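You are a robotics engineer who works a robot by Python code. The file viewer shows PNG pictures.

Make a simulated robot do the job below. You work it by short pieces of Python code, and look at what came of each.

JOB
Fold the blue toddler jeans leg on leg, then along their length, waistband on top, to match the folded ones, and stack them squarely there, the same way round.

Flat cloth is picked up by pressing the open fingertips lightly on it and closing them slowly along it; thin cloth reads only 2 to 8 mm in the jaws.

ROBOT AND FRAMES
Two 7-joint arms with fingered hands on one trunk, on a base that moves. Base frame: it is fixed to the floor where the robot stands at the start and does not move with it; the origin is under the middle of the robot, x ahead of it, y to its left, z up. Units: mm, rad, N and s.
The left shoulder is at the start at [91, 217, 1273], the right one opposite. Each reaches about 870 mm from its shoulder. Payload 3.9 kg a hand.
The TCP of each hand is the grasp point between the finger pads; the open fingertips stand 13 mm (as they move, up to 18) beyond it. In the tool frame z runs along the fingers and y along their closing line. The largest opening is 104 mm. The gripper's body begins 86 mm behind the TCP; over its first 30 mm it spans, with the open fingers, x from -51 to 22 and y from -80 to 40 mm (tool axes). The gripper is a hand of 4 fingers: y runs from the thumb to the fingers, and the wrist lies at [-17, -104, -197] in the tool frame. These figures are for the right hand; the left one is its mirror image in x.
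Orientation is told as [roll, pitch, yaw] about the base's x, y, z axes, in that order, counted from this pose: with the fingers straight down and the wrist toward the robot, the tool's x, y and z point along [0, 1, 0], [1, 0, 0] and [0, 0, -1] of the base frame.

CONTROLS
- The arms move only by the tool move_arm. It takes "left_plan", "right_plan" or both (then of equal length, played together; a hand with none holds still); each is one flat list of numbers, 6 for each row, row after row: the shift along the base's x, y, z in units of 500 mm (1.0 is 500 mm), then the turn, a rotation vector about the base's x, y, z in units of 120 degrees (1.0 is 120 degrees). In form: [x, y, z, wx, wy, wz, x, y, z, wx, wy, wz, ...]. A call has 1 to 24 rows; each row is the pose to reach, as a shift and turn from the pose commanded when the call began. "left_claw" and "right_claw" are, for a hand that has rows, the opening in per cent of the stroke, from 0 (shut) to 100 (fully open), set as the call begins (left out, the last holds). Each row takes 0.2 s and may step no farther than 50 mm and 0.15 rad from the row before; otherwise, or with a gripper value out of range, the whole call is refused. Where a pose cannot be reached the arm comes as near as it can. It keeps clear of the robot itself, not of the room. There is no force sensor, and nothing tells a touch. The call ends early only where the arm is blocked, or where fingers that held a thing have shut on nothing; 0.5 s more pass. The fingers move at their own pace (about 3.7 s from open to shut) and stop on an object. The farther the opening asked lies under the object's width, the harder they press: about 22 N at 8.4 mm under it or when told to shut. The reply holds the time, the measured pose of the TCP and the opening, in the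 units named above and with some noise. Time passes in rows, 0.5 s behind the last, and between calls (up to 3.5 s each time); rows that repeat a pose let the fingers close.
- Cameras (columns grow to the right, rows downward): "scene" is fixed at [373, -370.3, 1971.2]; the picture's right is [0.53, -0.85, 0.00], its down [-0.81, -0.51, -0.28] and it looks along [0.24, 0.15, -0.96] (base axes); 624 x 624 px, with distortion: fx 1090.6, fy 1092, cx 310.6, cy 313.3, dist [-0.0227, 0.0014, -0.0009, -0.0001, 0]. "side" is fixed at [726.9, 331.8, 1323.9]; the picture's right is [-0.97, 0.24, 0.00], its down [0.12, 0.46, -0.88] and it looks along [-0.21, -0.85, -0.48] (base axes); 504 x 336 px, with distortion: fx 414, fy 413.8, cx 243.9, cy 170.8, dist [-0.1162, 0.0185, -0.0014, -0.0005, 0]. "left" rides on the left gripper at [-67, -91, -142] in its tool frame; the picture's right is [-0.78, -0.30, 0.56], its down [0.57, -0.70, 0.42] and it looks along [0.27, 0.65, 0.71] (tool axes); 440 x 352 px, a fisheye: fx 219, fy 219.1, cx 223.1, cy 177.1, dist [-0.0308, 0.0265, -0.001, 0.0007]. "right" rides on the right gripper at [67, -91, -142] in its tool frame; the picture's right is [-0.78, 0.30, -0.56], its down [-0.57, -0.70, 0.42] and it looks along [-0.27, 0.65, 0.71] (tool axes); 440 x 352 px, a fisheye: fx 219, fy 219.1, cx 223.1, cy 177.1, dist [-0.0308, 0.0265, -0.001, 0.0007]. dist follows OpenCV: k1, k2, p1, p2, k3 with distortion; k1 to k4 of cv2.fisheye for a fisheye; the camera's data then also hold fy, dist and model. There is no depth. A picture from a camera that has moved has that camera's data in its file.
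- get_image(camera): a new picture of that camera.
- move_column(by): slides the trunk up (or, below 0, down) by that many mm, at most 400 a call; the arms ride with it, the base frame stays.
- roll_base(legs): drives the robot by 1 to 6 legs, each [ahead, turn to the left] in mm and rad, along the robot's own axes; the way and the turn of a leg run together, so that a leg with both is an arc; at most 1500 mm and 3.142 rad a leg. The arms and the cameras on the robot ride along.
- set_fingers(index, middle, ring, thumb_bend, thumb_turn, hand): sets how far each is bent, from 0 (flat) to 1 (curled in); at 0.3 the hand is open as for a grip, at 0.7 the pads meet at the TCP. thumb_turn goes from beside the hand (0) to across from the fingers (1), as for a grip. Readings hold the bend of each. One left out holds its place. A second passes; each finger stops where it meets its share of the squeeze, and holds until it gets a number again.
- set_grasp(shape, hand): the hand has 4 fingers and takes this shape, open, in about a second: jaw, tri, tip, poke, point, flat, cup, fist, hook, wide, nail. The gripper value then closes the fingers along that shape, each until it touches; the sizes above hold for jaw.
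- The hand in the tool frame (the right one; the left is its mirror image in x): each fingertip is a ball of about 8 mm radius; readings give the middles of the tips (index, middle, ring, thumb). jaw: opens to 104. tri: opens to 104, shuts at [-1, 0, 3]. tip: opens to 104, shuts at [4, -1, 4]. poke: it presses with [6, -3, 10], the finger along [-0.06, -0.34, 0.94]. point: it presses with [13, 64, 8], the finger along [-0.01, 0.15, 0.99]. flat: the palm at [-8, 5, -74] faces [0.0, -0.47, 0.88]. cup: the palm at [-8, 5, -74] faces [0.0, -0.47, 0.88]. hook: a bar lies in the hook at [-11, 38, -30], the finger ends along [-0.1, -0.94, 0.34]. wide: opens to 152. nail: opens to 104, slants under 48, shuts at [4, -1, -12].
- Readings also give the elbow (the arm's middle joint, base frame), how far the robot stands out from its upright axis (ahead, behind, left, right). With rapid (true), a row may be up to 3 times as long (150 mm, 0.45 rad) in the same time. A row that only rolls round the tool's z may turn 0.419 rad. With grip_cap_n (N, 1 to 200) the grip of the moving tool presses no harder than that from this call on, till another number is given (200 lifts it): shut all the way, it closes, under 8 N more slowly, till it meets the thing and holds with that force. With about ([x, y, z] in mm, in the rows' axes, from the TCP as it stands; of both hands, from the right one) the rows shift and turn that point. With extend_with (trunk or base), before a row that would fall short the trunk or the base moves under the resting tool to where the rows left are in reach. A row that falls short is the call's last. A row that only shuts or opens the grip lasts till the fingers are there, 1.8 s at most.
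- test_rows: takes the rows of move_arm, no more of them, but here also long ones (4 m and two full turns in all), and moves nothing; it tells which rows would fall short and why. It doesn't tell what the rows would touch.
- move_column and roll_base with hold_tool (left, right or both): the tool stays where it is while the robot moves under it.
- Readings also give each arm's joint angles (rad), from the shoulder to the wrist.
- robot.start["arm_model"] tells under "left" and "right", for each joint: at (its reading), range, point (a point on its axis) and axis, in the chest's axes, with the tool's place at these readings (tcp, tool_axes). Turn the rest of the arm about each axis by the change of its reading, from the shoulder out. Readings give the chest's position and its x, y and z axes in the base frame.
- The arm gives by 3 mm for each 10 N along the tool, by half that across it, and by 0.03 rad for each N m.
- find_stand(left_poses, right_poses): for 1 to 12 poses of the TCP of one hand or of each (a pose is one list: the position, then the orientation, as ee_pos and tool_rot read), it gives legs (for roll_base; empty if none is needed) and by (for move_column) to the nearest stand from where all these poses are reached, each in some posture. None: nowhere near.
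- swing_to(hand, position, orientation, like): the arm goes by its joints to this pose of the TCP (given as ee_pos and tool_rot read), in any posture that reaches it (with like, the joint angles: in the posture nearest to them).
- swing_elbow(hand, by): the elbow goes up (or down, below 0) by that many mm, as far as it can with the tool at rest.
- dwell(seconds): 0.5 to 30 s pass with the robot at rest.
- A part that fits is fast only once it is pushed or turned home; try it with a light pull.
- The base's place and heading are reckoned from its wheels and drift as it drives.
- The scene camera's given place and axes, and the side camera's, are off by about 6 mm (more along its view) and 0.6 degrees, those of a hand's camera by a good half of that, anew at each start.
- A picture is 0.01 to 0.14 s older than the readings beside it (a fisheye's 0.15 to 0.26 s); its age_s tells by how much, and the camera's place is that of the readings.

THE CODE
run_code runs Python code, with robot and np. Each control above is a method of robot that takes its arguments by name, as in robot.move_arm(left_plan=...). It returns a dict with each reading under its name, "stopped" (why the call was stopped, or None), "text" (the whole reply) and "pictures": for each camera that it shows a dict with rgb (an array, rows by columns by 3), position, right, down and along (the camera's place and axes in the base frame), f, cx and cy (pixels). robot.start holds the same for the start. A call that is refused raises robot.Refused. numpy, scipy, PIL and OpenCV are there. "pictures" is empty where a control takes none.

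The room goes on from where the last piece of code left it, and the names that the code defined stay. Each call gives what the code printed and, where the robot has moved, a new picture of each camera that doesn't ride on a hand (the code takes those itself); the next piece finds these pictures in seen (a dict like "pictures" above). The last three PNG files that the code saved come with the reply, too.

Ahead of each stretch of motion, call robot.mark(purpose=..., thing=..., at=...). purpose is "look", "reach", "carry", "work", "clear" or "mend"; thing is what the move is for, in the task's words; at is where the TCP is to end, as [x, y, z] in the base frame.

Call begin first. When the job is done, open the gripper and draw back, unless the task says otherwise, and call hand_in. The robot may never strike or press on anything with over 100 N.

Request:
begin()

```text
The code runs in /workdir/runs/start0.
t: 0.0
left_ee_pos: [613.9, -69.6, 1103.5]
left_tool_rot: [0.002, 0.005, -0.009]
left_gripper_width: 103.7
left_shape: jaw
left_bend: [0.3, 0.3, 0.3, 0.3, 0.98]
left_fingertips: [[-12.0, 59.5, 2.5], [11.3, 60.3, 4.3], [35.0, 59.5, -0.1], [-0.8, -59.8, 1.6]]
left_joint angles: [1.566, 0.574, -1.192, 1.363, -2.087, 1.381, -2.018]
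left_elbow: [375.9, 264.1, 1298.0]
right_ee_pos: [404.0, -383.2, 1052.8]
right_tool_rot: [-0.009, 0.0, 0.003]
right_gripper_width: 103.7
right_shape: jaw
right_bend: [0.3, 0.3, 0.3, 0.3, 0.98]
right_fingertips: [[11.8, 58.3, 3.1], [-11.3, 60.5, 4.4], [-34.2, 58.3, 0.4], [0.4, -60.0, 1.0]]
right_joint angles: [0.41, 2.501, -1.021, 2.3, -0.796, 0.161, 2.889]
right_elbow: [32.9, -418.0, 1466.1]
trunk travel left (down, up): [-706.0, 234.0]
robot x, y, heading: [1.9, 0.4, -0.001]
stands out: [700.0, 240.0, 330.0, 510.0]
chest position: [0.2, -0.2, 1253.6]
chest axes: [[1.0, 0.0, -0.0002], [0.0, 1.0, 0.0002], [0.0002, -0.0002, 1.0]]
at 0 s; pictures: scene, side
```

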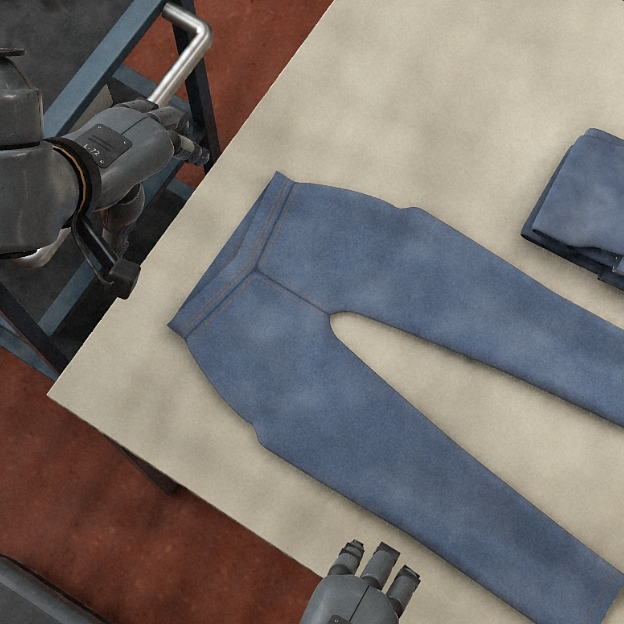

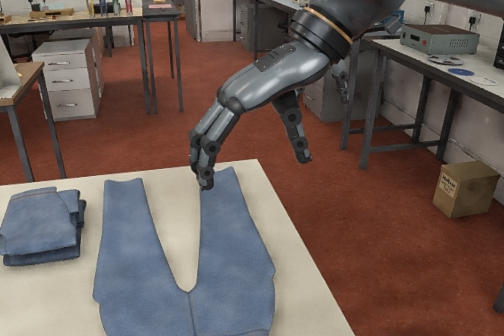

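```python
import numpy as np, cv2
from PIL import Image
print(robot.start.keys())
for k,v in robot.start['pictures'].items():
    print(k,{a:(b if a!='rgb' else b.shape) for a,b in v.items()})
pics={}
for c in ['scene','side','left','right']:
    r=robot.get_image(camera=c)
    pics[c]=r['pictures'][c]
    print(c,{a:(b if a!='rgb' else b.shape) for a,b in pics[c].items()})
def save(p,name,s=2):
    im=Image.fromarray(p['rgb'] if isinstance(p,dict) else p)
    im=im.resize((int(im.width*s),int(im.height*s)),Image.LANCZOS); im.save(name)
save(pics['side'],'side.png',3); save(pics['left'],'left.png',2.5); save(pics['right'],'right.png',2.5)
print(robot.start['arm_model'])
```

```text
dict_keys(['stopped', 'text', 't', 'left_ee_pos', 'left_tool_rot', 'left_gripper_width', 'left_shape', 'left_bend', 'left_fingertips', 'left_joint angles', 'left_elbow', 'right_ee_pos', 'right_tool_rot', 'right_gripper_width', 'right_shape', 'right_bend', 'right_fingertips', 'right_joint angles', 'right_elbow', 'trunk travel left (down, up)', 'robot x, y, heading', 'stands out', 'chest position', 'chest axes', 'pictures', 'arm_model'])
scene {'position': array([ 373. , -370.3, 1971.2]), 'right': array([ 0.5271, -0.8498,  0.    ]), 'down': array([-0.8148, -0.5055, -0.2838]), 'along': array([ 0.2412,  0.1496, -0.9589]), 'f': 1090.6, 'cx': 310.6, 'cy': 313.3, 'fy': 1092.0, 'dist': array([-0.0227,  0.0014, -0.0009, -0.0001,  0.    ]), 'model': 'radial', 'age_s': 0.134, 'rgb': (624, 624, 3)}
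right {'position': array([ 312.9, -316.1, 1194.2]), 'right': array([ 0.298 , -0.7702,  0.564 ]), 'down': array([-0.6995, -0.5782, -0.42  ]), 'along': array([ 0.6495, -0.2693, -0.711 ]), 'f': 219.0, 'cx': 223.1, 'cy': 177.1, 'fy': 219.1, 'dist': array([-0.0308,  0.0265, -0.001 ,  0.0007]), 'model': 'fisheye', 'age_s': 0.25, 'rgb': (352, 440, 3)}
left {'position': array([ 523. , -136.2, 1246.3]), 'right': array([-0.3054, -0.7725, -0.5567]), 'down': array([-0.6985,  0.5791, -0.4205]), 'along': array([ 0.6472,  0.2604, -0.7164]), 'f': 219.0, 'cx': 223.1, 'cy': 177.1, 'fy': 219.1, 'dist': array([-0.0308,  0.0265, -0.001 ,  0.0007]), 'model': 'fisheye', 'age_s': 0.217, 'rgb': (352, 440, 3)}
side {'position': array([ 726.9,  331.8, 1323.9]), 'right': array([-0.9702,  0.2421,  0.    ]), 'down': array([ 0.1154,  0.4625, -0.8791]), 'along': array([-0.2129, -0.8529, -0.4767]), 'f': 414.0, 'cx': 243.9, 'cy': 170.8, 'fy': 413.8, 'dist': array([-0.1162,  0.0185, -0.0014, -0.0005,  0.    ]), 'model': 'radial', 'age_s': 0.11, 'rgb': (336, 504, 3)}
scene {'position': array([ 373. , -370.3, 1971.2]), 'right': array([ 0.5271, -0.8498,  0.    ]), 'down': array([-0.8148, -0.5055, -0.2838]), 'along': array([ 0.2412,  0.1496, -0.9589]), 'f': 1090.6, 'cx': 310.6, 'cy': 313.3, 'fy': 1092.0, 'dist': array([-0.0227,  0.0014, -0.0009, -0.0001,  0.    ]), 'model': 'radial', 'age_s': 0.134, 'rgb': (624, 624, 3)}
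side {'position': array([ 726.9,  331.8, 1323.9]), 'right': array([-0.9702,  0.2421,  0.    ]), 'down': array([ 0.1154,  0.4625, -0.8791]), 'along': array([-0.2129, -0.8529, -0.4767]), 'f': 414.0, 'cx': 243.9, 'cy': 170.8, 'fy': 413.8, 'dist': array([-0.1162,  0.0185, -0.0014, -0.0005,  0.    ]), 'model': 'radial', 'age_s': 0.11, 'rgb': (336, 504, 3)}
left {'position': array([ 523. , -136.2, 1246.3]), 'right': array([-0.3054, -0.7725, -0.5567]), 'down': array([-0.6985,  0.5791, -0.4205]), 'along': array([ 0.6472,  0.2604, -0.7164]), 'f': 219.0, 'cx': 223.1, 'cy': 177.1, 'fy': 219.1, 'dist': array([-0.0308,  0.0265, -0.001 ,  0.0007]), 'model': 'fisheye', 'age_s': 0.217, 'rgb': (352, 440, 3)}
right {'position': array([ 312.9, -316.1, 1194.2]), 'right': array([ 0.298 , -0.7702,  0.564 ]), 'down': array([-0.6995, -0.5782, -0.42  ]), 'along': array([ 0.6495, -0.2693, -0.711 ]), 'f': 219.0, 'cx': 223.1, 'cy': 177.1, 'fy': 219.1, 'dist': array([-0.0308,  0.0265, -0.001 ,  0.0007]), 'model': 'fisheye', 'age_s': 0.25, 'rgb': (352, 440, 3)}
{'left': {'at': [1.56643, 0.57491, -1.19206, 1.36397, -2.08724, 1.38108, -2.01812], 'range': [[-1.15192, 2.96706], [-0.40143, 2.56563], [-2.56563, 2.56563], [0.03491, 2.51327], [-2.86234, 2.86234], [-2.00713, 2.00713], [-3.00197, 3.00197]], 'point': [[69.8, 153.7, 0.1], [90.3, 217.2, 19.6], [173.8, 239.8, 26.2], [376.2, 263.8, 44.3], [451.4, 180.4, 57.1], [510.0, -52.0, 47.5], [542.9, -52.2, 3.4]], 'axis': [[0.0, -0.9554, -0.2954], [0.0042, -0.2954, 0.9554], [-0.9624, -0.2606, -0.0763], [0.0964, -0.0654, -0.9932], [-0.446, 0.8892, -0.1019], [0.7261, 0.4261, 0.5397], [-0.598, 0.004, 0.8015]], 'slides': [False, False, False, False, False, False, False], 'tcp': [613.4, -69.4, -149.6], 'tool_axes': [[0.0081, 1.0, 0.0011], [1.0, -0.0081, -0.0047],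 [-0.0047, 0.0011, -1.0]]}, 'right': {'at': [0.40945, 2.50088, -1.02137, 2.29965, -0.79587, 0.16057, 2.88939], 'range': [[-1.15192, 2.96706], [-0.40143, 2.56563], [-2.56563, 2.56563], [0.03491, 2.51327], [-2.86234, 2.86234], [-2.00713, 2.00713], [-3.00197, 3.00197]], 'point': [[69.8, -153.4, 0.1], [78.0, -222.4, 1.7], [57.6, -275.5, 67.2], [32.6, -417.4, 212.5], [120.6, -447.8, 148.4], [299.2, -398.3, -3.8], [332.3, -398.6, -47.7]], 'axis': [[0.0, -0.9553, 0.2957], [-0.9173, -0.1177, -0.3804], [-0.2347, -0.6121, 0.7552], [0.6143, 0.5087, 0.6032], [0.7182, -0.044, -0.6944], [0.1964, 0.9702, 0.1417], [0.6022, -0.0053, -0.7983]], 'slides': [False, False, False, False, False, False, False], 'tcp': [403.7, -382.9, -200.4], 'tool_axes': [[-0.0029, 1.0, -0.0089], [1.0, 0.0029, 0.0005], [0.0005, -0.0089, -1.0]]}}
at 0 s; pictures: side.png, left.png, right.png
```

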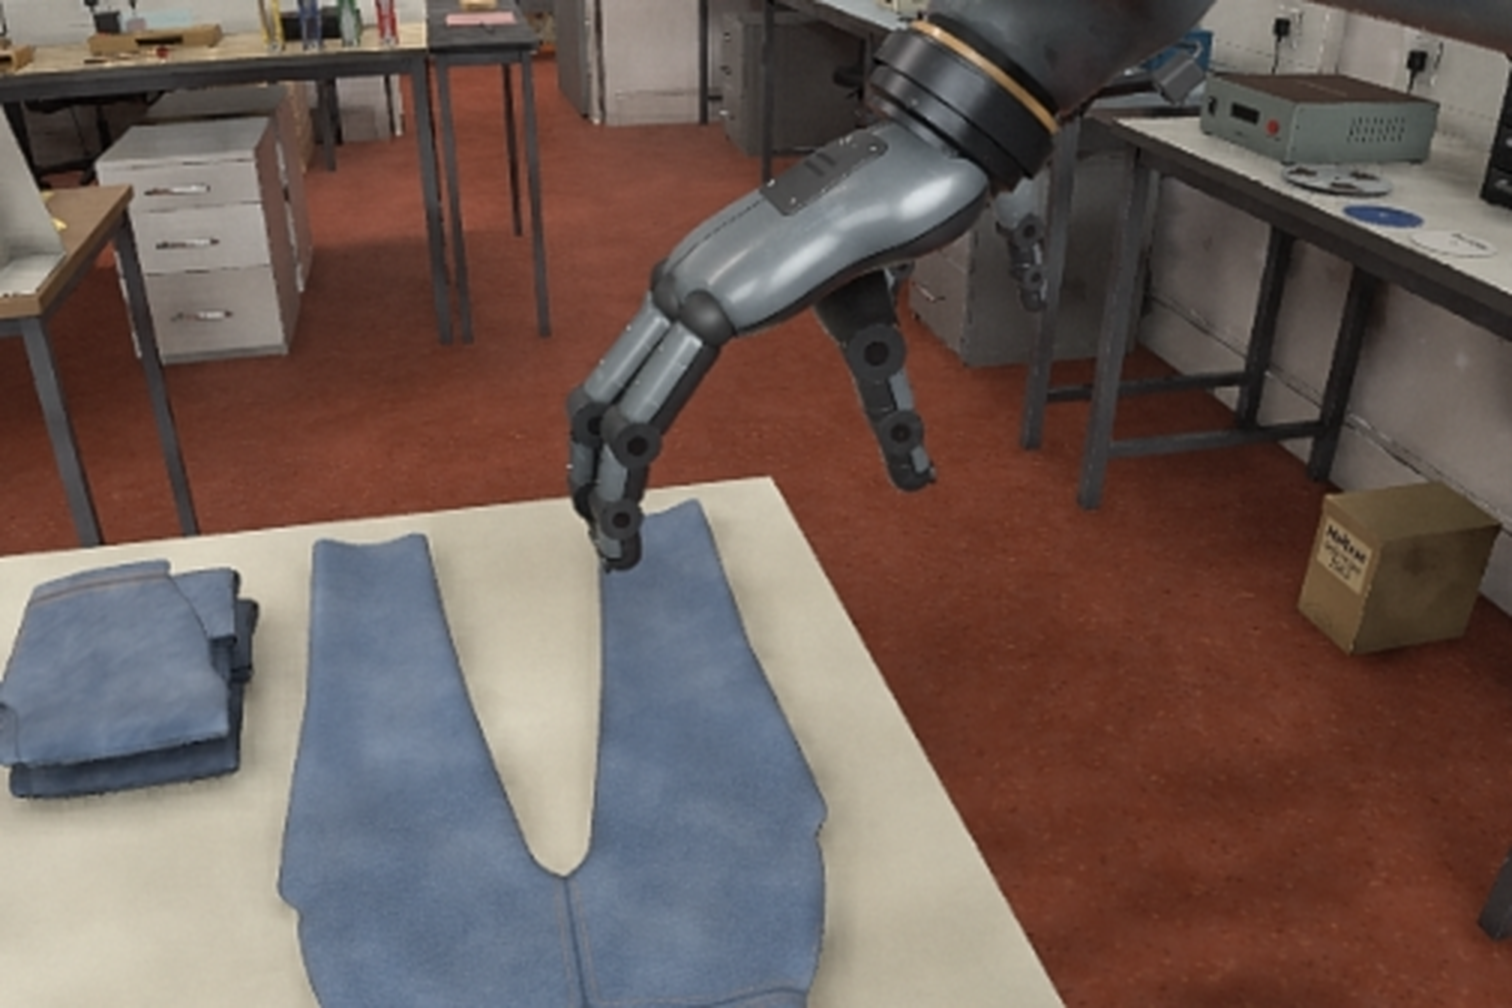

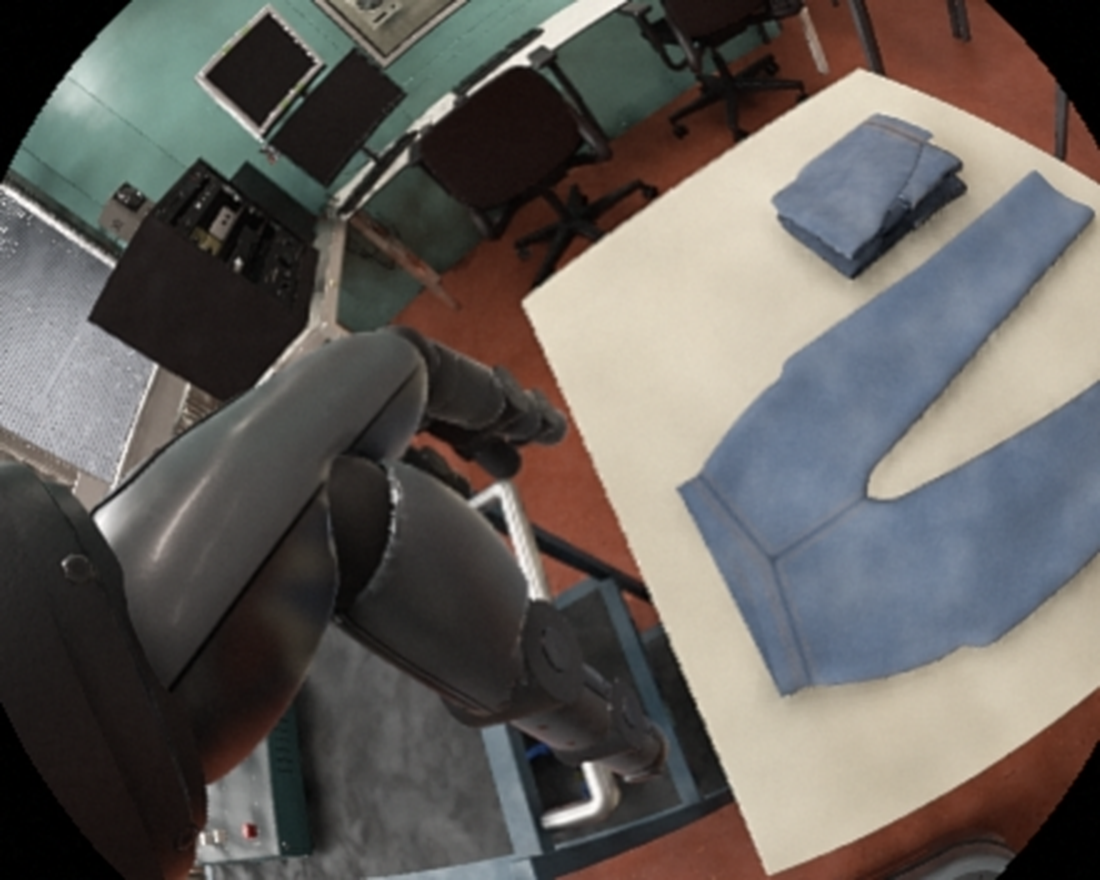

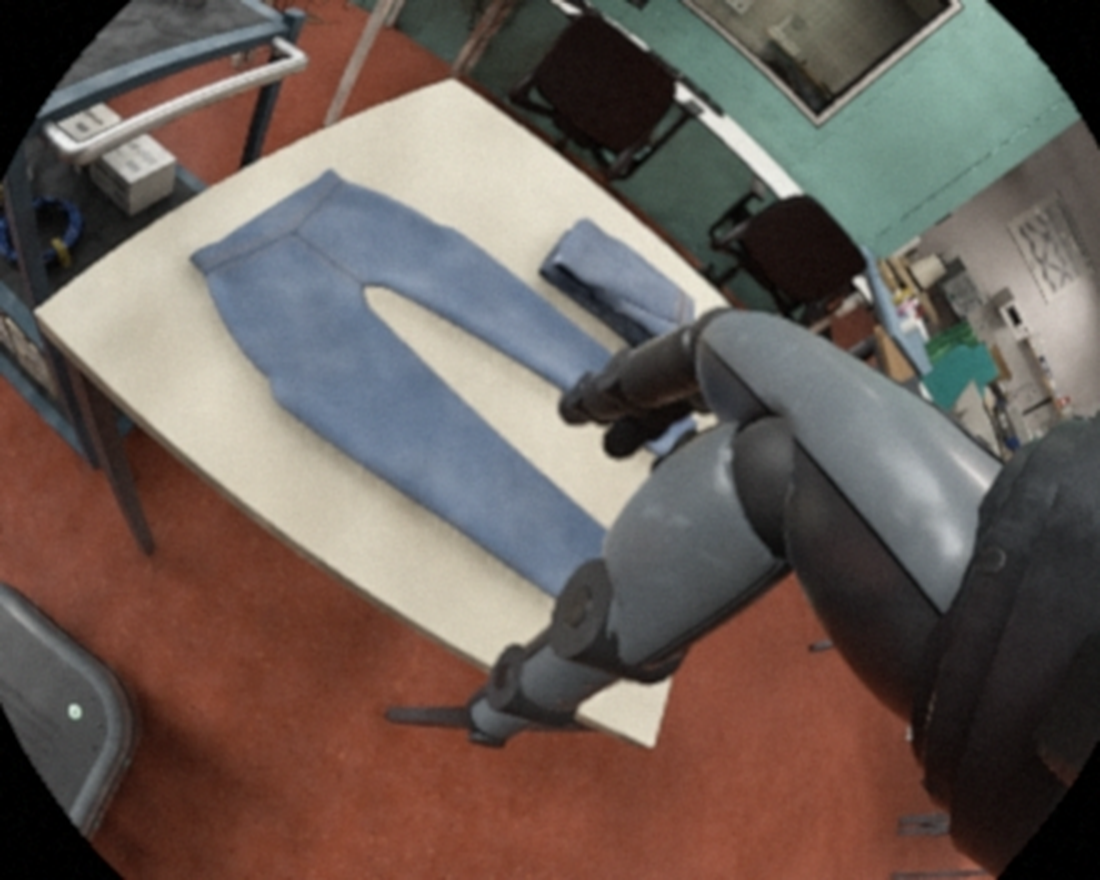

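```python
def KD(p):
    return np.array([[p['f'],0,p['cx']],[0,p['fy'],p['cy']],[0,0,1.]]),np.array(p['dist'],float)
def Rm(p):
    R=np.array([p['right'],p['down'],p['along']],float)
    u,s,vt=np.linalg.svd(R); return u@vt
def ray(p,uv):
    K,D=KD(p); uv=np.array(uv,float).reshape(-1,1,2)
    if p['model']=='fisheye': n=cv2.fisheye.undistortPoints(uv,K,D)
    else: n=cv2.undistortPointsIter(uv,K,D,None,None,(3,100,1e-9))
    n=n.reshape(-1,2); d=np.c_[n,np.ones(len(n))]@Rm(p)
    return d/np.linalg.norm(d,axis=1,keepdims=True)
def proj(p,X):
    K,D=KD(p); X=np.array(X,float).reshape(-1,3); C=(X-p['position'])@Rm(p).T
    if p['model']=='fisheye':
        r=np.hypot(C[:,0],C[:,1]); th=np.arctan2(r,C[:,2]); td=th*(1+D[0]*th**2+D[1]*th**4+D[2]*th**6+D[3]*th**8)
        s=td/np.maximum(r,1e-9); return np.c_[C[:,0]*s*K[0,0]+K[0,2],C[:,1]*s*K[1,1]+K[1,2]]
    uv,_=cv2.projectPoints(C.reshape(-1,1,3),np.zeros(3),np.zeros(3),K,D); return uv.reshape(-1,2)
def onz(p,uv,z):
    d=ray(p,uv); t=(z-p['position'][2])/d[:,2]; return p['position']+d*t[:,None]
def tri(obs):
    A=np.zeros((3,3));b=np.zeros(3)
    for p,uv in obs:
        d=ray(p,uv)[0]; M=np.eye(3)-np.outer(d,d); A+=M; b+=M@p['position']
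    X=np.linalg.solve(A,b)
    return X,[np.round(proj(p,X)[0]-uv,1) for p,uv in obs]
S,D_,L,R=pics['scene'],pics['side'],pics['left'],pics['right']
def u(a,s): return (np.array(a,float)+.5)/s-.5
print('crotch',tri([(S,[330,316]),(D_,u([567,877],3)),(L,u([867,495],2.5)),(R,u([364,288],2.5))]))
print('tcorner',tri([(S,[47,396]),(L,u([770,875],2.5)),(R,u([35,312],2.5))]))
print('wc near',tri([(S,[167,324]),(L,u([782,695],2.5)),(R,u([191,259],2.5))]))
print('wc far',tri([(S,[277,171]),(L,u([678,488],2.5)),(R,u([331,169],2.5))]))
print('tcorner far left',tri([(L,u([522,301],2.5)),(R,u([453,78],2.5))]))
print('tcorner near right',tri([(D_,u([771,477],3)),(R,u([654,746],2.5))]))
print('hip near',tri([(S,[260,441]),(D_,u([827,812],3)),(L,u([995,643],2.5)),(R,u([275,399],2.5))]))
print('hip far',tri([(S,[417,208]),(D_,u([279,890],3)),(L,u([787,361],2.5))]))
```

```text
crotch (array([ 684.87136379, -209.11662272,  789.57856296]), [array([ 4.9, -2.9]), array([ 4.3, -0.3]), array([-1. , -3.4]), array([-2.8,  0.8])])
tcorner (array([440.24677862,   6.64478739, 793.25437353]), [array([ 5.5, -2. ]), array([ 1.3, -2.4]), array([-5.1, -0.1])])
wc near (array([574.08555383, -65.38747171, 806.34524817]), [array([5.8, 0.7]), array([ 0.7, -2.3]), array([-4.4, -0.9])])
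wc far (array([792.31567475, -69.63909567, 803.47091989]), [array([3.9, 2.4]), array([-0.2, -2.3]), array([-3. , -0.6])])
tcorner far left (array([1208.2125365 ,  -14.22874843,  797.48016687]), [array([ 0.3, -1.6]), array([-1.4,  0.1])])
tcorner near right (array([ 437.1563578 , -680.94034765,  792.90730583]), [array([-0.2, -0.2]), array([-0.3,  0.1])])
hip near (array([ 520.27268502, -222.35916823,  797.97218201]), [array([ 6.3, -0.2]), array([ 4. , -2.1]), array([-3.4, -3.9]), array([-3.6,  1.4])])
hip far (array([ 848.15346686, -227.60723205,  790.61069822]), [array([ 4.7, -1.7]), array([6.6, 2.3]), array([-2.1, -2.1])])
at 0 s; pictures: none, as the robot has not moved
```

```python
def ortho(p,z,x0=400,x1=1250,y0=-750,y1=50,s=1.2,grid=True):
    # image: up=+x, right=-y
    H=int((x1-x0)*s);W=int((y1-y0)*s)
    xs=x1-(np.arange(H)+.5)/s; ys=y1-(np.arange(W)+.5)/s
    X,Y=np.meshgrid(xs,ys,indexing='ij')
    uv=proj(p,np.c_[X.ravel(),Y.ravel(),np.full(X.size,z)]).reshape(H,W,2).astype(np.float32)
    im=cv2.remap(p['rgb'],uv[...,0],uv[...,1],cv2.INTER_CUBIC)
    im=np.ascontiguousarray(im)
    if grid:
        ov=im.copy()
        for x in range(int(np.ceil(x0/50)*50),int(x1)+1,50):
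            r=int((x1-x)*s); cv2.line(ov,(0,r),(W,r),(255,255,0),1); cv2.putText(im,str(x),(2,r-2),0,0.4,(255,0,0),1);cv2.putText(ov,str(x),(2,r-2),0,0.4,(255,0,0),1)
        for y in range(int(np.ceil(y0/50)*50),int(y1)+1,50):
            c=int((y1-y)*s); cv2.line(ov,(c,0),(c,H),(255,255,0),1); cv2.putText(im,str(y),(c+2,12),0,0.4,(255,0,0),1);cv2.putText(ov,str(y),(c+2,12),0,0.4,(255,0,0),1)
        im=cv2.addWeighted(ov,0.3,im,0.7,0)
    return im
for n,p in [('scene',S),('side',D_),('left',L)]:
    Image.fromarray(ortho(p,798)).save(f'o_{n}.png')
```

```text
at 0 s; pictures: o_scene.png, o_side.png, o_left.png
```

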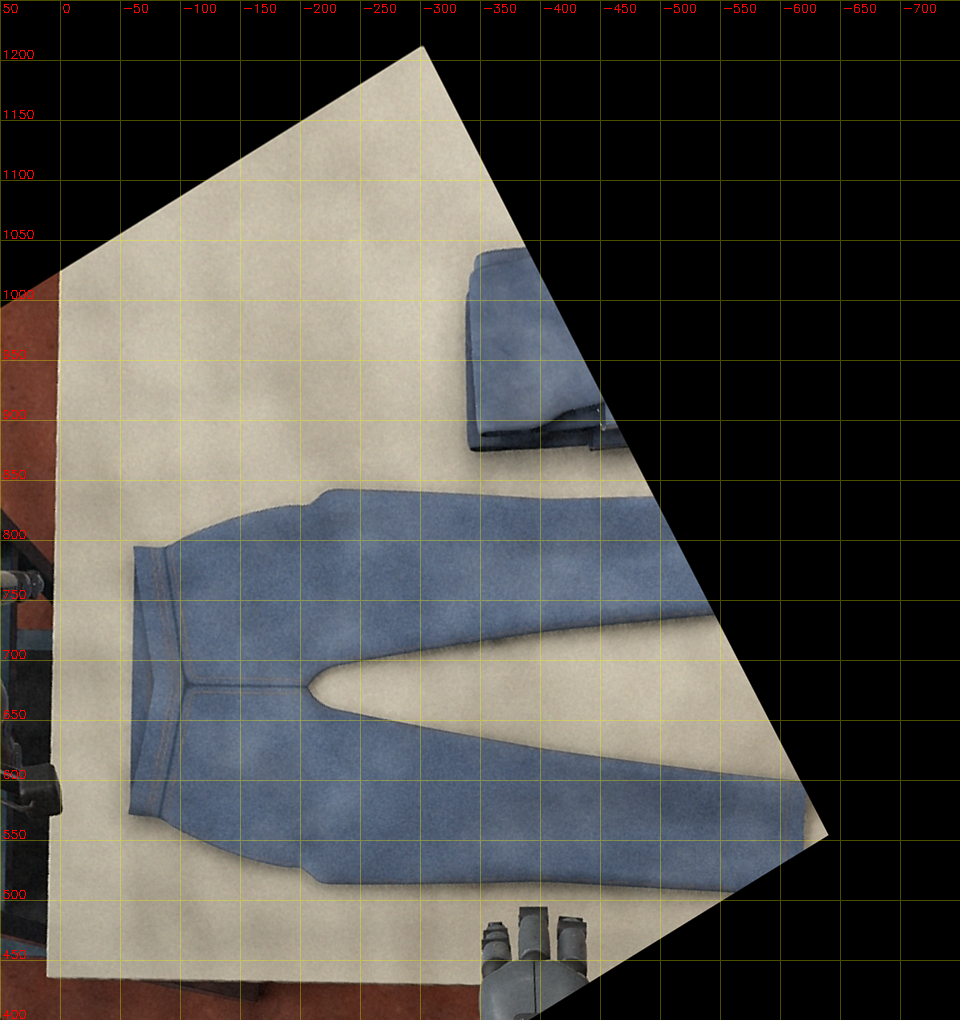

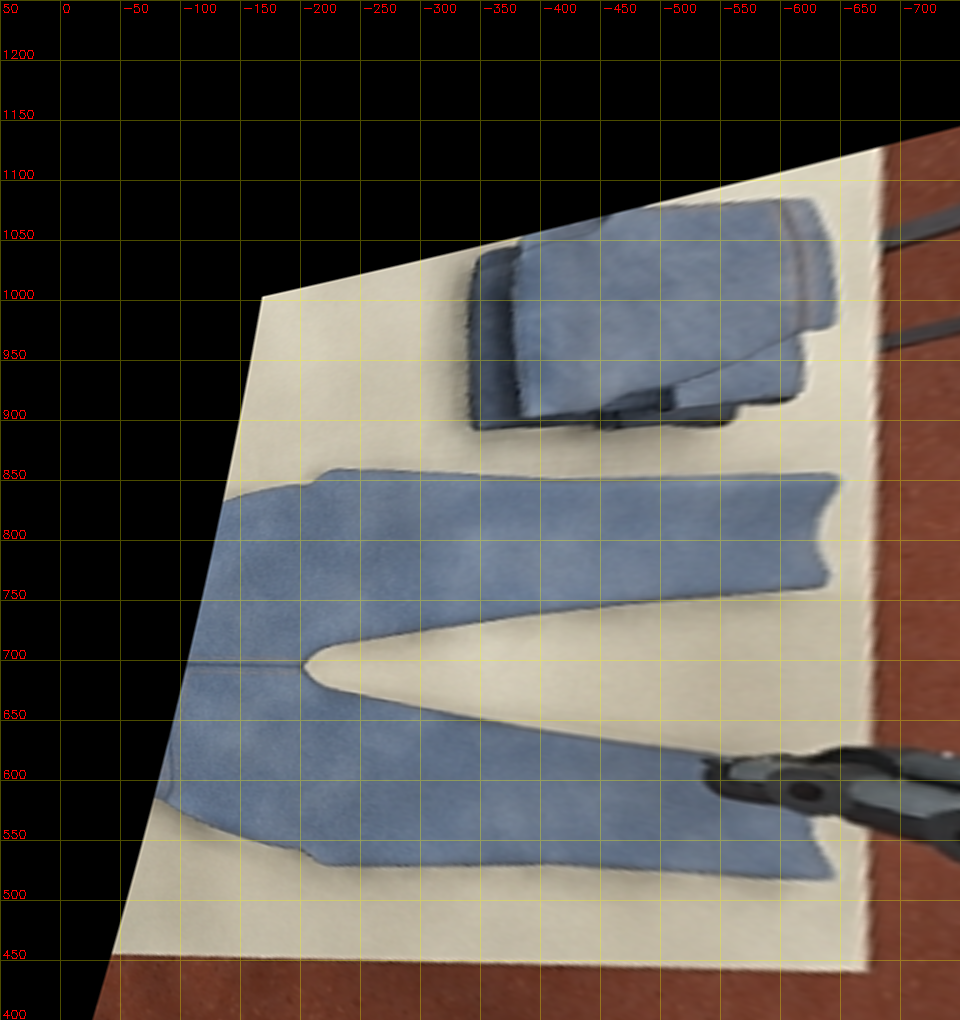

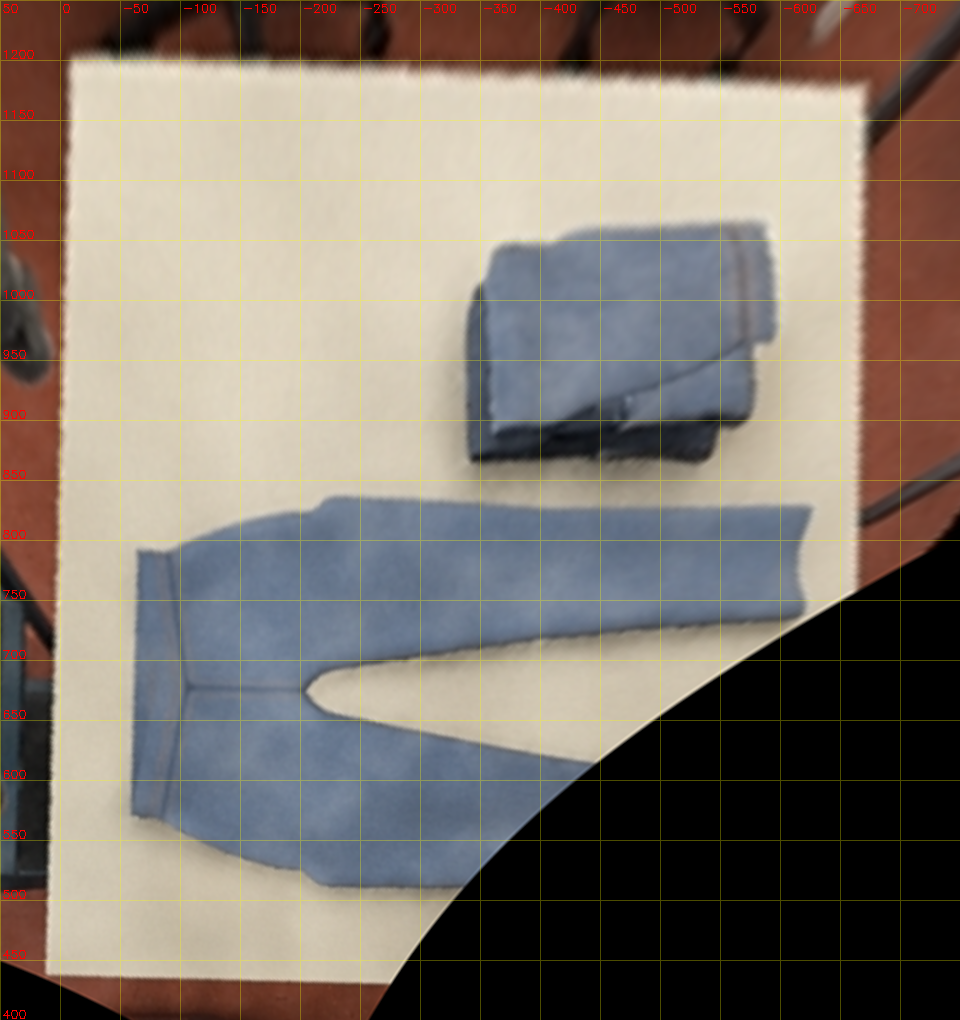

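```python
def avg(c,n=8):
    ps=[robot.get_image(camera=c)['pictures'][c] for _ in range(n)]
    p=dict(ps[-1]); p['rgb']=np.clip(np.mean([q['rgb'].astype(float) for q in ps],0),0,255).astype(np.uint8)
    for k in ['position','right','down','along']: p[k]=np.mean([q[k] for q in ps],0)
    return p
A0={c:avg(c) for c in ['scene','side','left','right']}
def crop(p,box,s,name=None,gamma=1.0):
    im=p['rgb'][box[1]:box[3],box[0]:box[2]].astype(float)/255
    im=(im**gamma*255).astype(np.uint8)
    im=cv2.resize(im,None,fx=s,fy=s,interpolation=cv2.INTER_CUBIC)
    if name: Image.fromarray(im).save(name)
    return im
crop(A0['scene'],(504,110,624,310),6,'a.png',0.65)
crop(A0['side'],(0,175,110,280),9,'b.png',0.65)
crop(A0['left'],(300,35,400,120),10,'c.png',0.65);
```

```text
at 0 s; pictures: a.png, b.png, c.png
```

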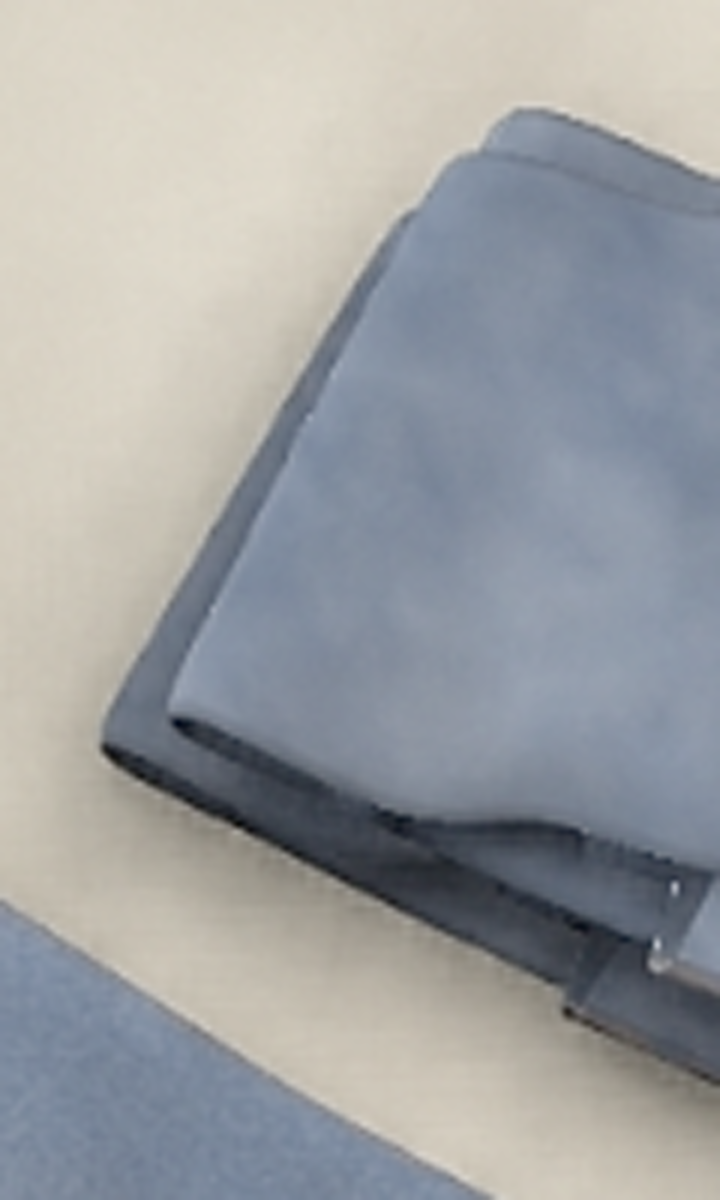

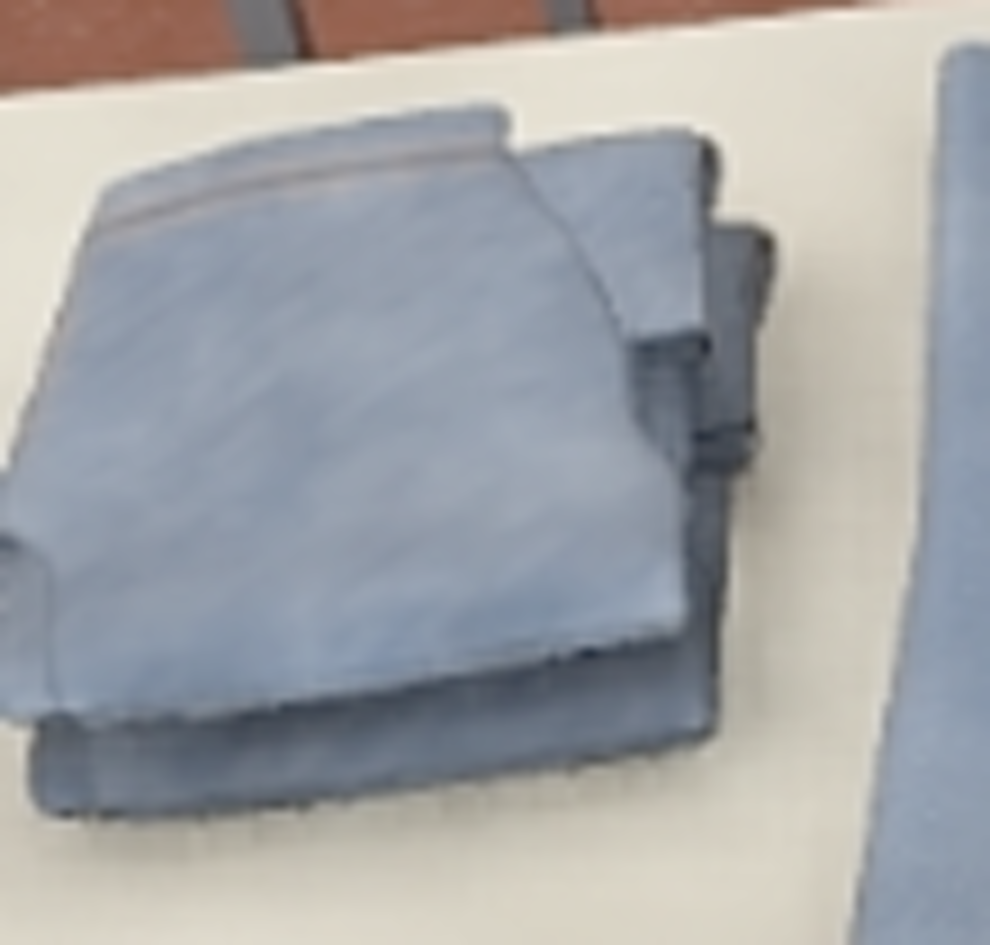

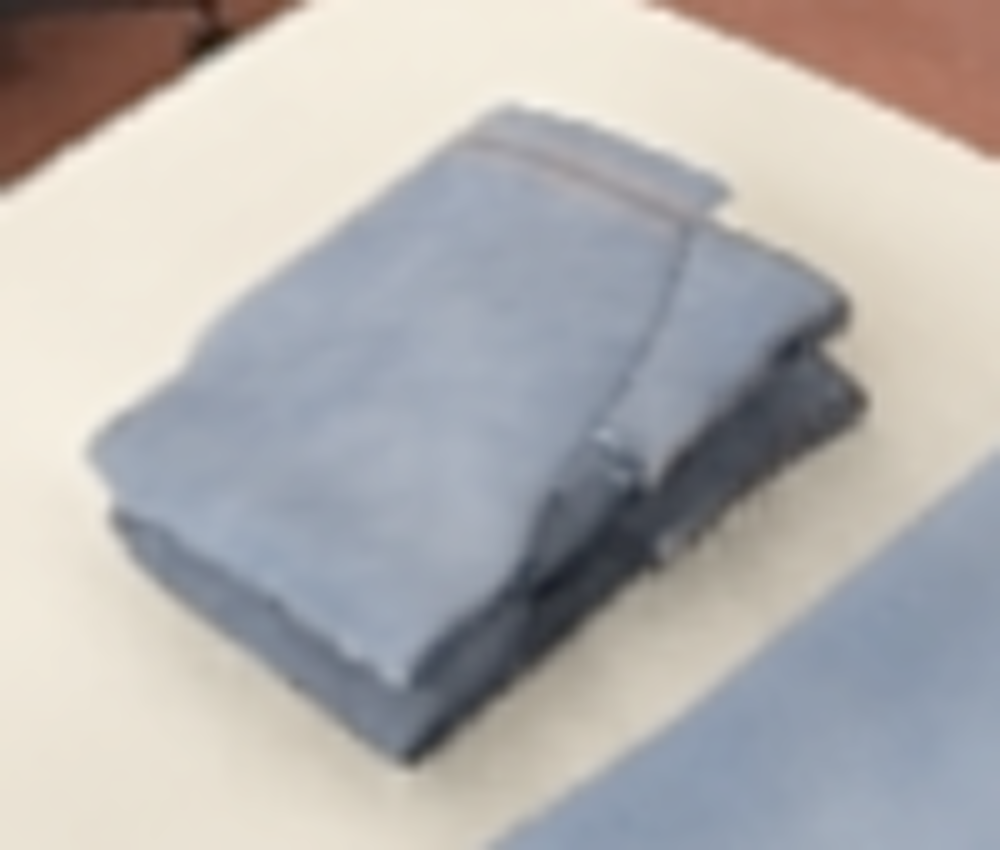

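```python
crop(A0['right'],(200,75,300,195),9,'a.png',0.65)
crop(A0['scene'],(140,150,380,370),4.5,'b.png',0.8)
crop(A0['side'],(80,140,340,336),4.5,'c.png',0.8);
```

```text
at 0 s; pictures: a.png, b.png, c.png
```

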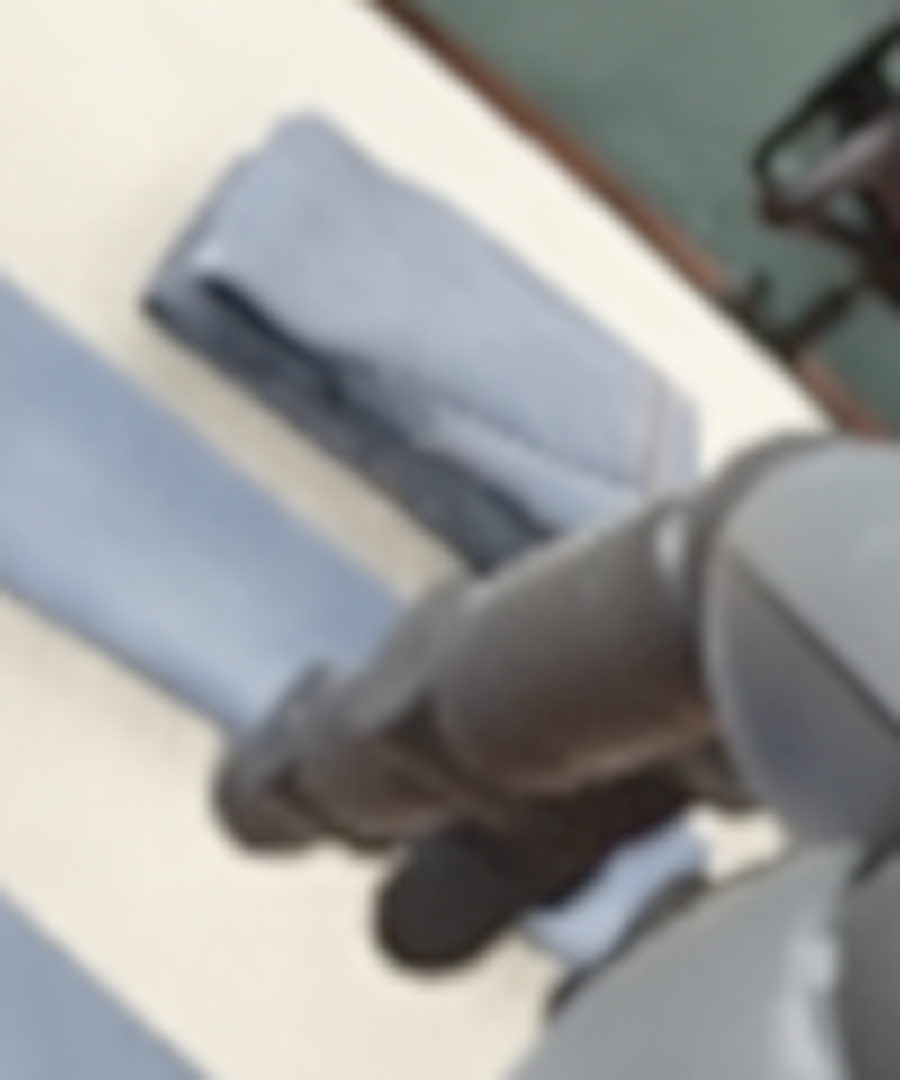

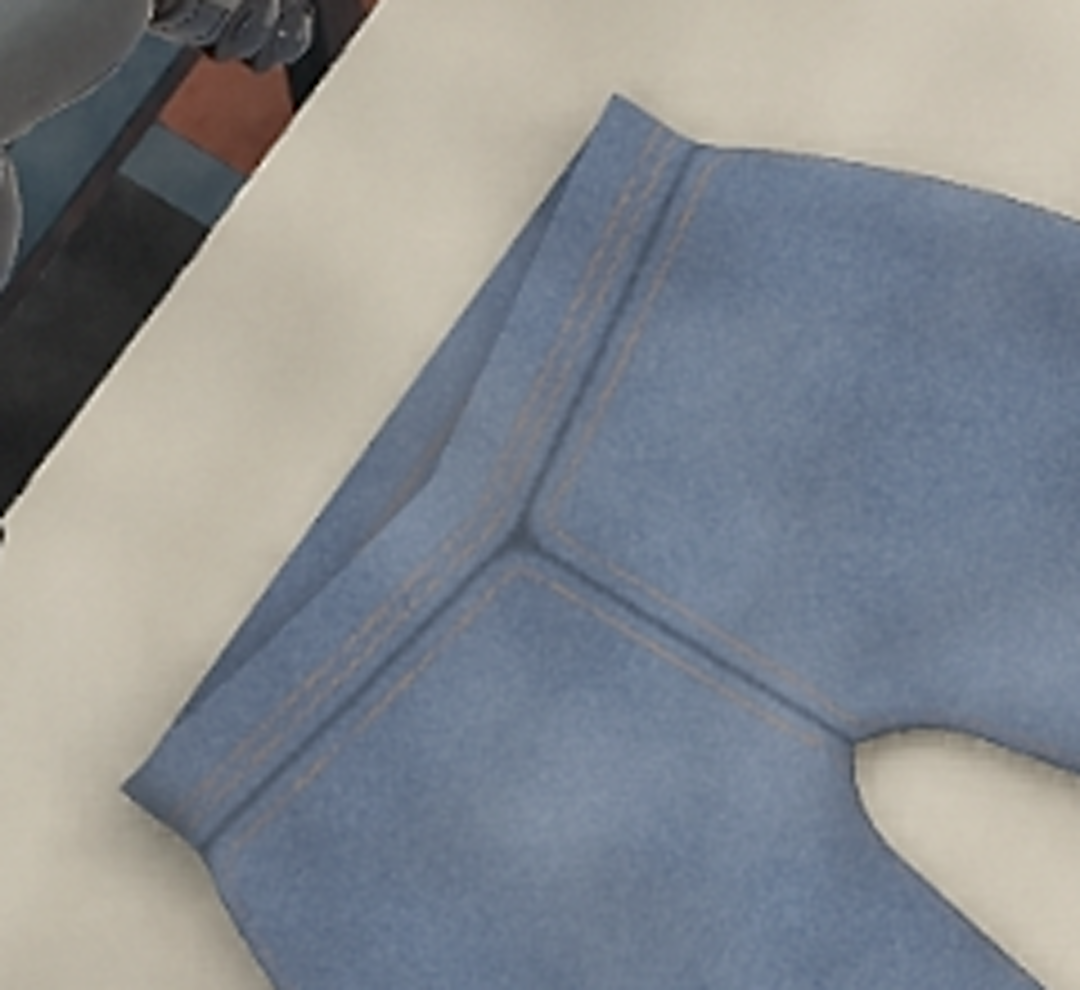

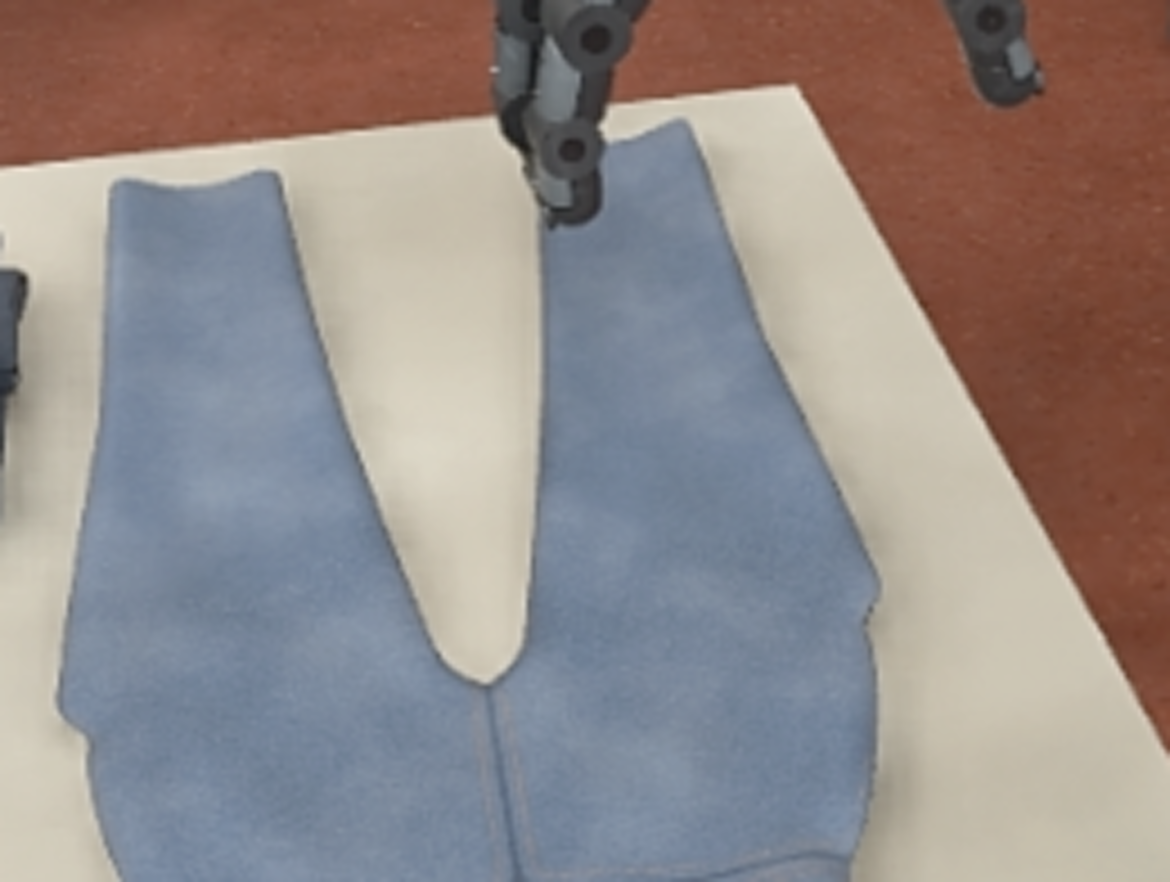

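```python
from scipy.optimize import least_squares
from scipy.spatial.transform import Rotation as Rot
from scipy.ndimage import map_coordinates
from scipy.spatial import cKDTree
def adj(p,d):
    q=dict(p); Rr=Rot.from_rotvec(d[3:6]).as_matrix()
    q['position']=p['position']+d[:3]
    for k in ['right','down','along']: q[k]=Rr@p[k]
    return q
def edges(p):
    im=p['rgb'].astype(float)
    g=im[...,1]
    m=((g>150)&(im[...,0]>im[...,2])&(im[...,0]-im[...,1]<30)).astype(np.uint8)
    n,lab,st,_=cv2.connectedComponentsWithStats(m)
    keep=np.isin(lab,[i for i in range(1,n) if st[i,4]>1500])
    cs,_=cv2.findContours(keep.astype(np.uint8),cv2.RETR_LIST,cv2.CHAIN_APPROX_NONE)
    P=np.concatenate([c[:,0] for c in cs if len(c)>60]).astype(float)
    H,W=g.shape; P=P[(P[:,0]>5)&(P[:,0]<W-6)&(P[:,1]>5)&(P[:,1]<H-6)]
    gs=cv2.GaussianBlur(g,(0,0),1.5); gx=cv2.Sobel(gs,-1,1,0); gy=cv2.Sobel(gs,-1,0,1)
    N=np.c_[map_coordinates(gx,[P[:,1],P[:,0]],order=1),map_coordinates(gy,[P[:,1],P[:,0]],order=1)]; N/=np.linalg.norm(N,axis=1,keepdims=True)+1e-9
    ts=np.linspace(-3,2,51); Q=P[:,None]+ts[None,:,None]*N[:,None]
    v=map_coordinates(cv2.GaussianBlur(g,(0,0),0.7),[Q[...,1],Q[...,0]],order=3); dv=np.gradient(v,axis=1)
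    E=P+ts[dv.argmax(1)][:,None]*N
    out=E-3*N; col=np.stack([map_coordinates(im[...,c],[out[:,1],out[:,0]],order=1) for c in range(3)],1)
    return E,col
cams=['scene','side','left','right']
ED={c:edges(A0[c]) for c in cams}
TE={};JE={}
for c in cams:
    E,col=ED[c]; X=onz(A0[c],E,796)
    blue=(col[:,2]-col[:,0]>25)&(col[:,2]>90)
    j=blue&(X[:,0]>490)&(X[:,0]<868)&(X[:,1]<-40)&(X[:,1]>-660)
    if c=='right': j&=(X[:,1]>-420)
    if c=='left': j&=(np.hypot(E[:,0]-223,E[:,1]-177)<225)
    JE[c]=E[j]
    red=(col[:,0]-col[:,1]>25)|(col.max(1)<90)
    lab=np.full(len(E),-1)
    lab[(abs(X[:,0]-440)<25)&red&(X[:,1]<-10)&(X[:,1]>-650)]=0
    if c=='right': lab[lab==0]=-1
    lab[(abs(X[:,0]-1195)<35)&red&(X[:,1]<-30)&(X[:,1]>-640)]=1
    lab[(abs(X[:,1]-0)<25)&red&(X[:,0]>460)&(X[:,0]<1170)]=2
    lab[(abs(X[:,1]+675)<25)&red&(X[:,0]>460)&(X[:,0]<1150)]=3
    if c=='right': lab[(lab==3)&(X[:,0]>480)]=-1
    TE[c]=(E[lab>=0],lab[lab>=0]); print(c,j.sum(),np.bincount(lab+1))
def res(x,show=False):
    out=[]; z,th,x0,x1,y0,y1,hj=x[24:31]; C={c:adj(A0[c],x[6*i:6*i+6]*np.r_[1,1,1,.001,.001,.001]) for i,c in enumerate(cams)}
    a=np.array([np.cos(th),np.sin(th)]);b=np.array([-np.sin(th),np.cos(th)])
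    for c in cams:
        E,l=TE[c]; X=onz(C[c],E,z)[:,:2]
        r=np.where(l<2,X@a,X@b)-np.array([x0,x1,y0,y1])[l]
        out.append(r/6)
        if show: print(c,'table',[np.round([np.median(r[l==k]),np.std(r[l==k])],1) for k in range(4) if (l==k).any()])
    ref=onz(C['scene'],JE['scene'],z+hj)[:,:2]; T=cKDTree(ref)
    for c in cams[1:]:
        X=onz(C[c],JE[c],z+hj)[:,:2]; i=IDX[c]; ok=OK[c]
        r=np.einsum('ij,ij->i',X-ref[i],NR[i])[ok]; out.append(r/8)
        if show: print(c,'jeans',np.round([np.median(r),np.std(r)],1))
    for i,c in enumerate(cams):
        s=(5,8) if i<2 else (3.5,6)
        out.append(x[6*i:6*i+3]/s[0]); out.append(x[6*i+3:6*i+6]/s[1])
    out.append([(hj-5)/2])
    return np.concatenate(out)
x=np.r_[np.zeros(24),795,-0.017,437,1200,15,-660,5]
for it in range(5):
    C={c:adj(A0[c],x[6*i:6*i+6]*np.r_[1,1,1,.001,.001,.001]) for i,c in enumerate(cams)}
    ref=onz(C['scene'],JE['scene'],x[24]+x[30])[:,:2]; T=cKDTree(ref)
    NR=[]
    for q in ref:
        nb=ref[T.query_ball_point(q,6)]; w,v=np.linalg.eigh(np.cov(nb.T) if len(nb)>2 else np.eye(2)); NR.append(v[:,0])
    NR=np.array(NR); IDX={};OK={}
    for c in cams[1:]:
        d,i=T.query(onz(C[c],JE[c],x[24]+x[30])[:,:2]); IDX[c]=i; OK[c]=d<(22 if it==0 else 8)
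    sol=least_squares(res,x,loss='soft_l1',f_scale=1.0); x=sol.x
print(np.round(x[:24].reshape(4,6),1)); print(np.round(x[24:],3)); res(x,True)
cov=np.linalg.inv(sol.jac.T@sol.jac); print(np.sqrt(np.diag(cov))[24:].round(3))
C={c:adj(A0[c],x[6*i:6*i+6]*np.r_[1,1,1,.001,.001,.001]) for i,c in enumerate(cams)}
XBA=x.copy()
```

```text
scene 544 [2329  314    0  385]
side 546 [867 167   0   0 226]
left 525 [810 117 126 216  85]
right 408 [988   0 103 151]
[[-2.6  0.9 -7.2 -1.6 -9.4 -7.8]
 [-9.9 -9.   0.9  4.6  0.2  1.8]
 [ 6.9 -1.1  1.3 -9.8 -7.5  6.9]
 [ 0.2  4.4  0.4  8.8  2.  -1.5]]
[ 7.977830e+02 -1.800000e-02  4.461120e+02  1.221337e+03  1.338200e+01
 -6.643570e+02  2.422000e+00]
scene table [array([-1. ,  8.8]), array([0.1, 2.4])]
side table [array([0. , 0.4]), array([-0.2,  3.1])]
left table [array([0. , 0.2]), array([-0.1,  0.8]), array([0.3, 0.4]), array([0. , 0.4])]
right table [array([0., 1.]), array([0.1, 0.5])]
side jeans [0.  0.7]
left jeans [0.6 0.9]
right jeans [0.6 1.2]
[6.4930e+00 5.0000e-03 4.4670e+00 1.2279e+01 4.7420e+00 8.0510e+00
 2.0440e+00]
at 0 s; pictures: none, as the robot has not moved
```

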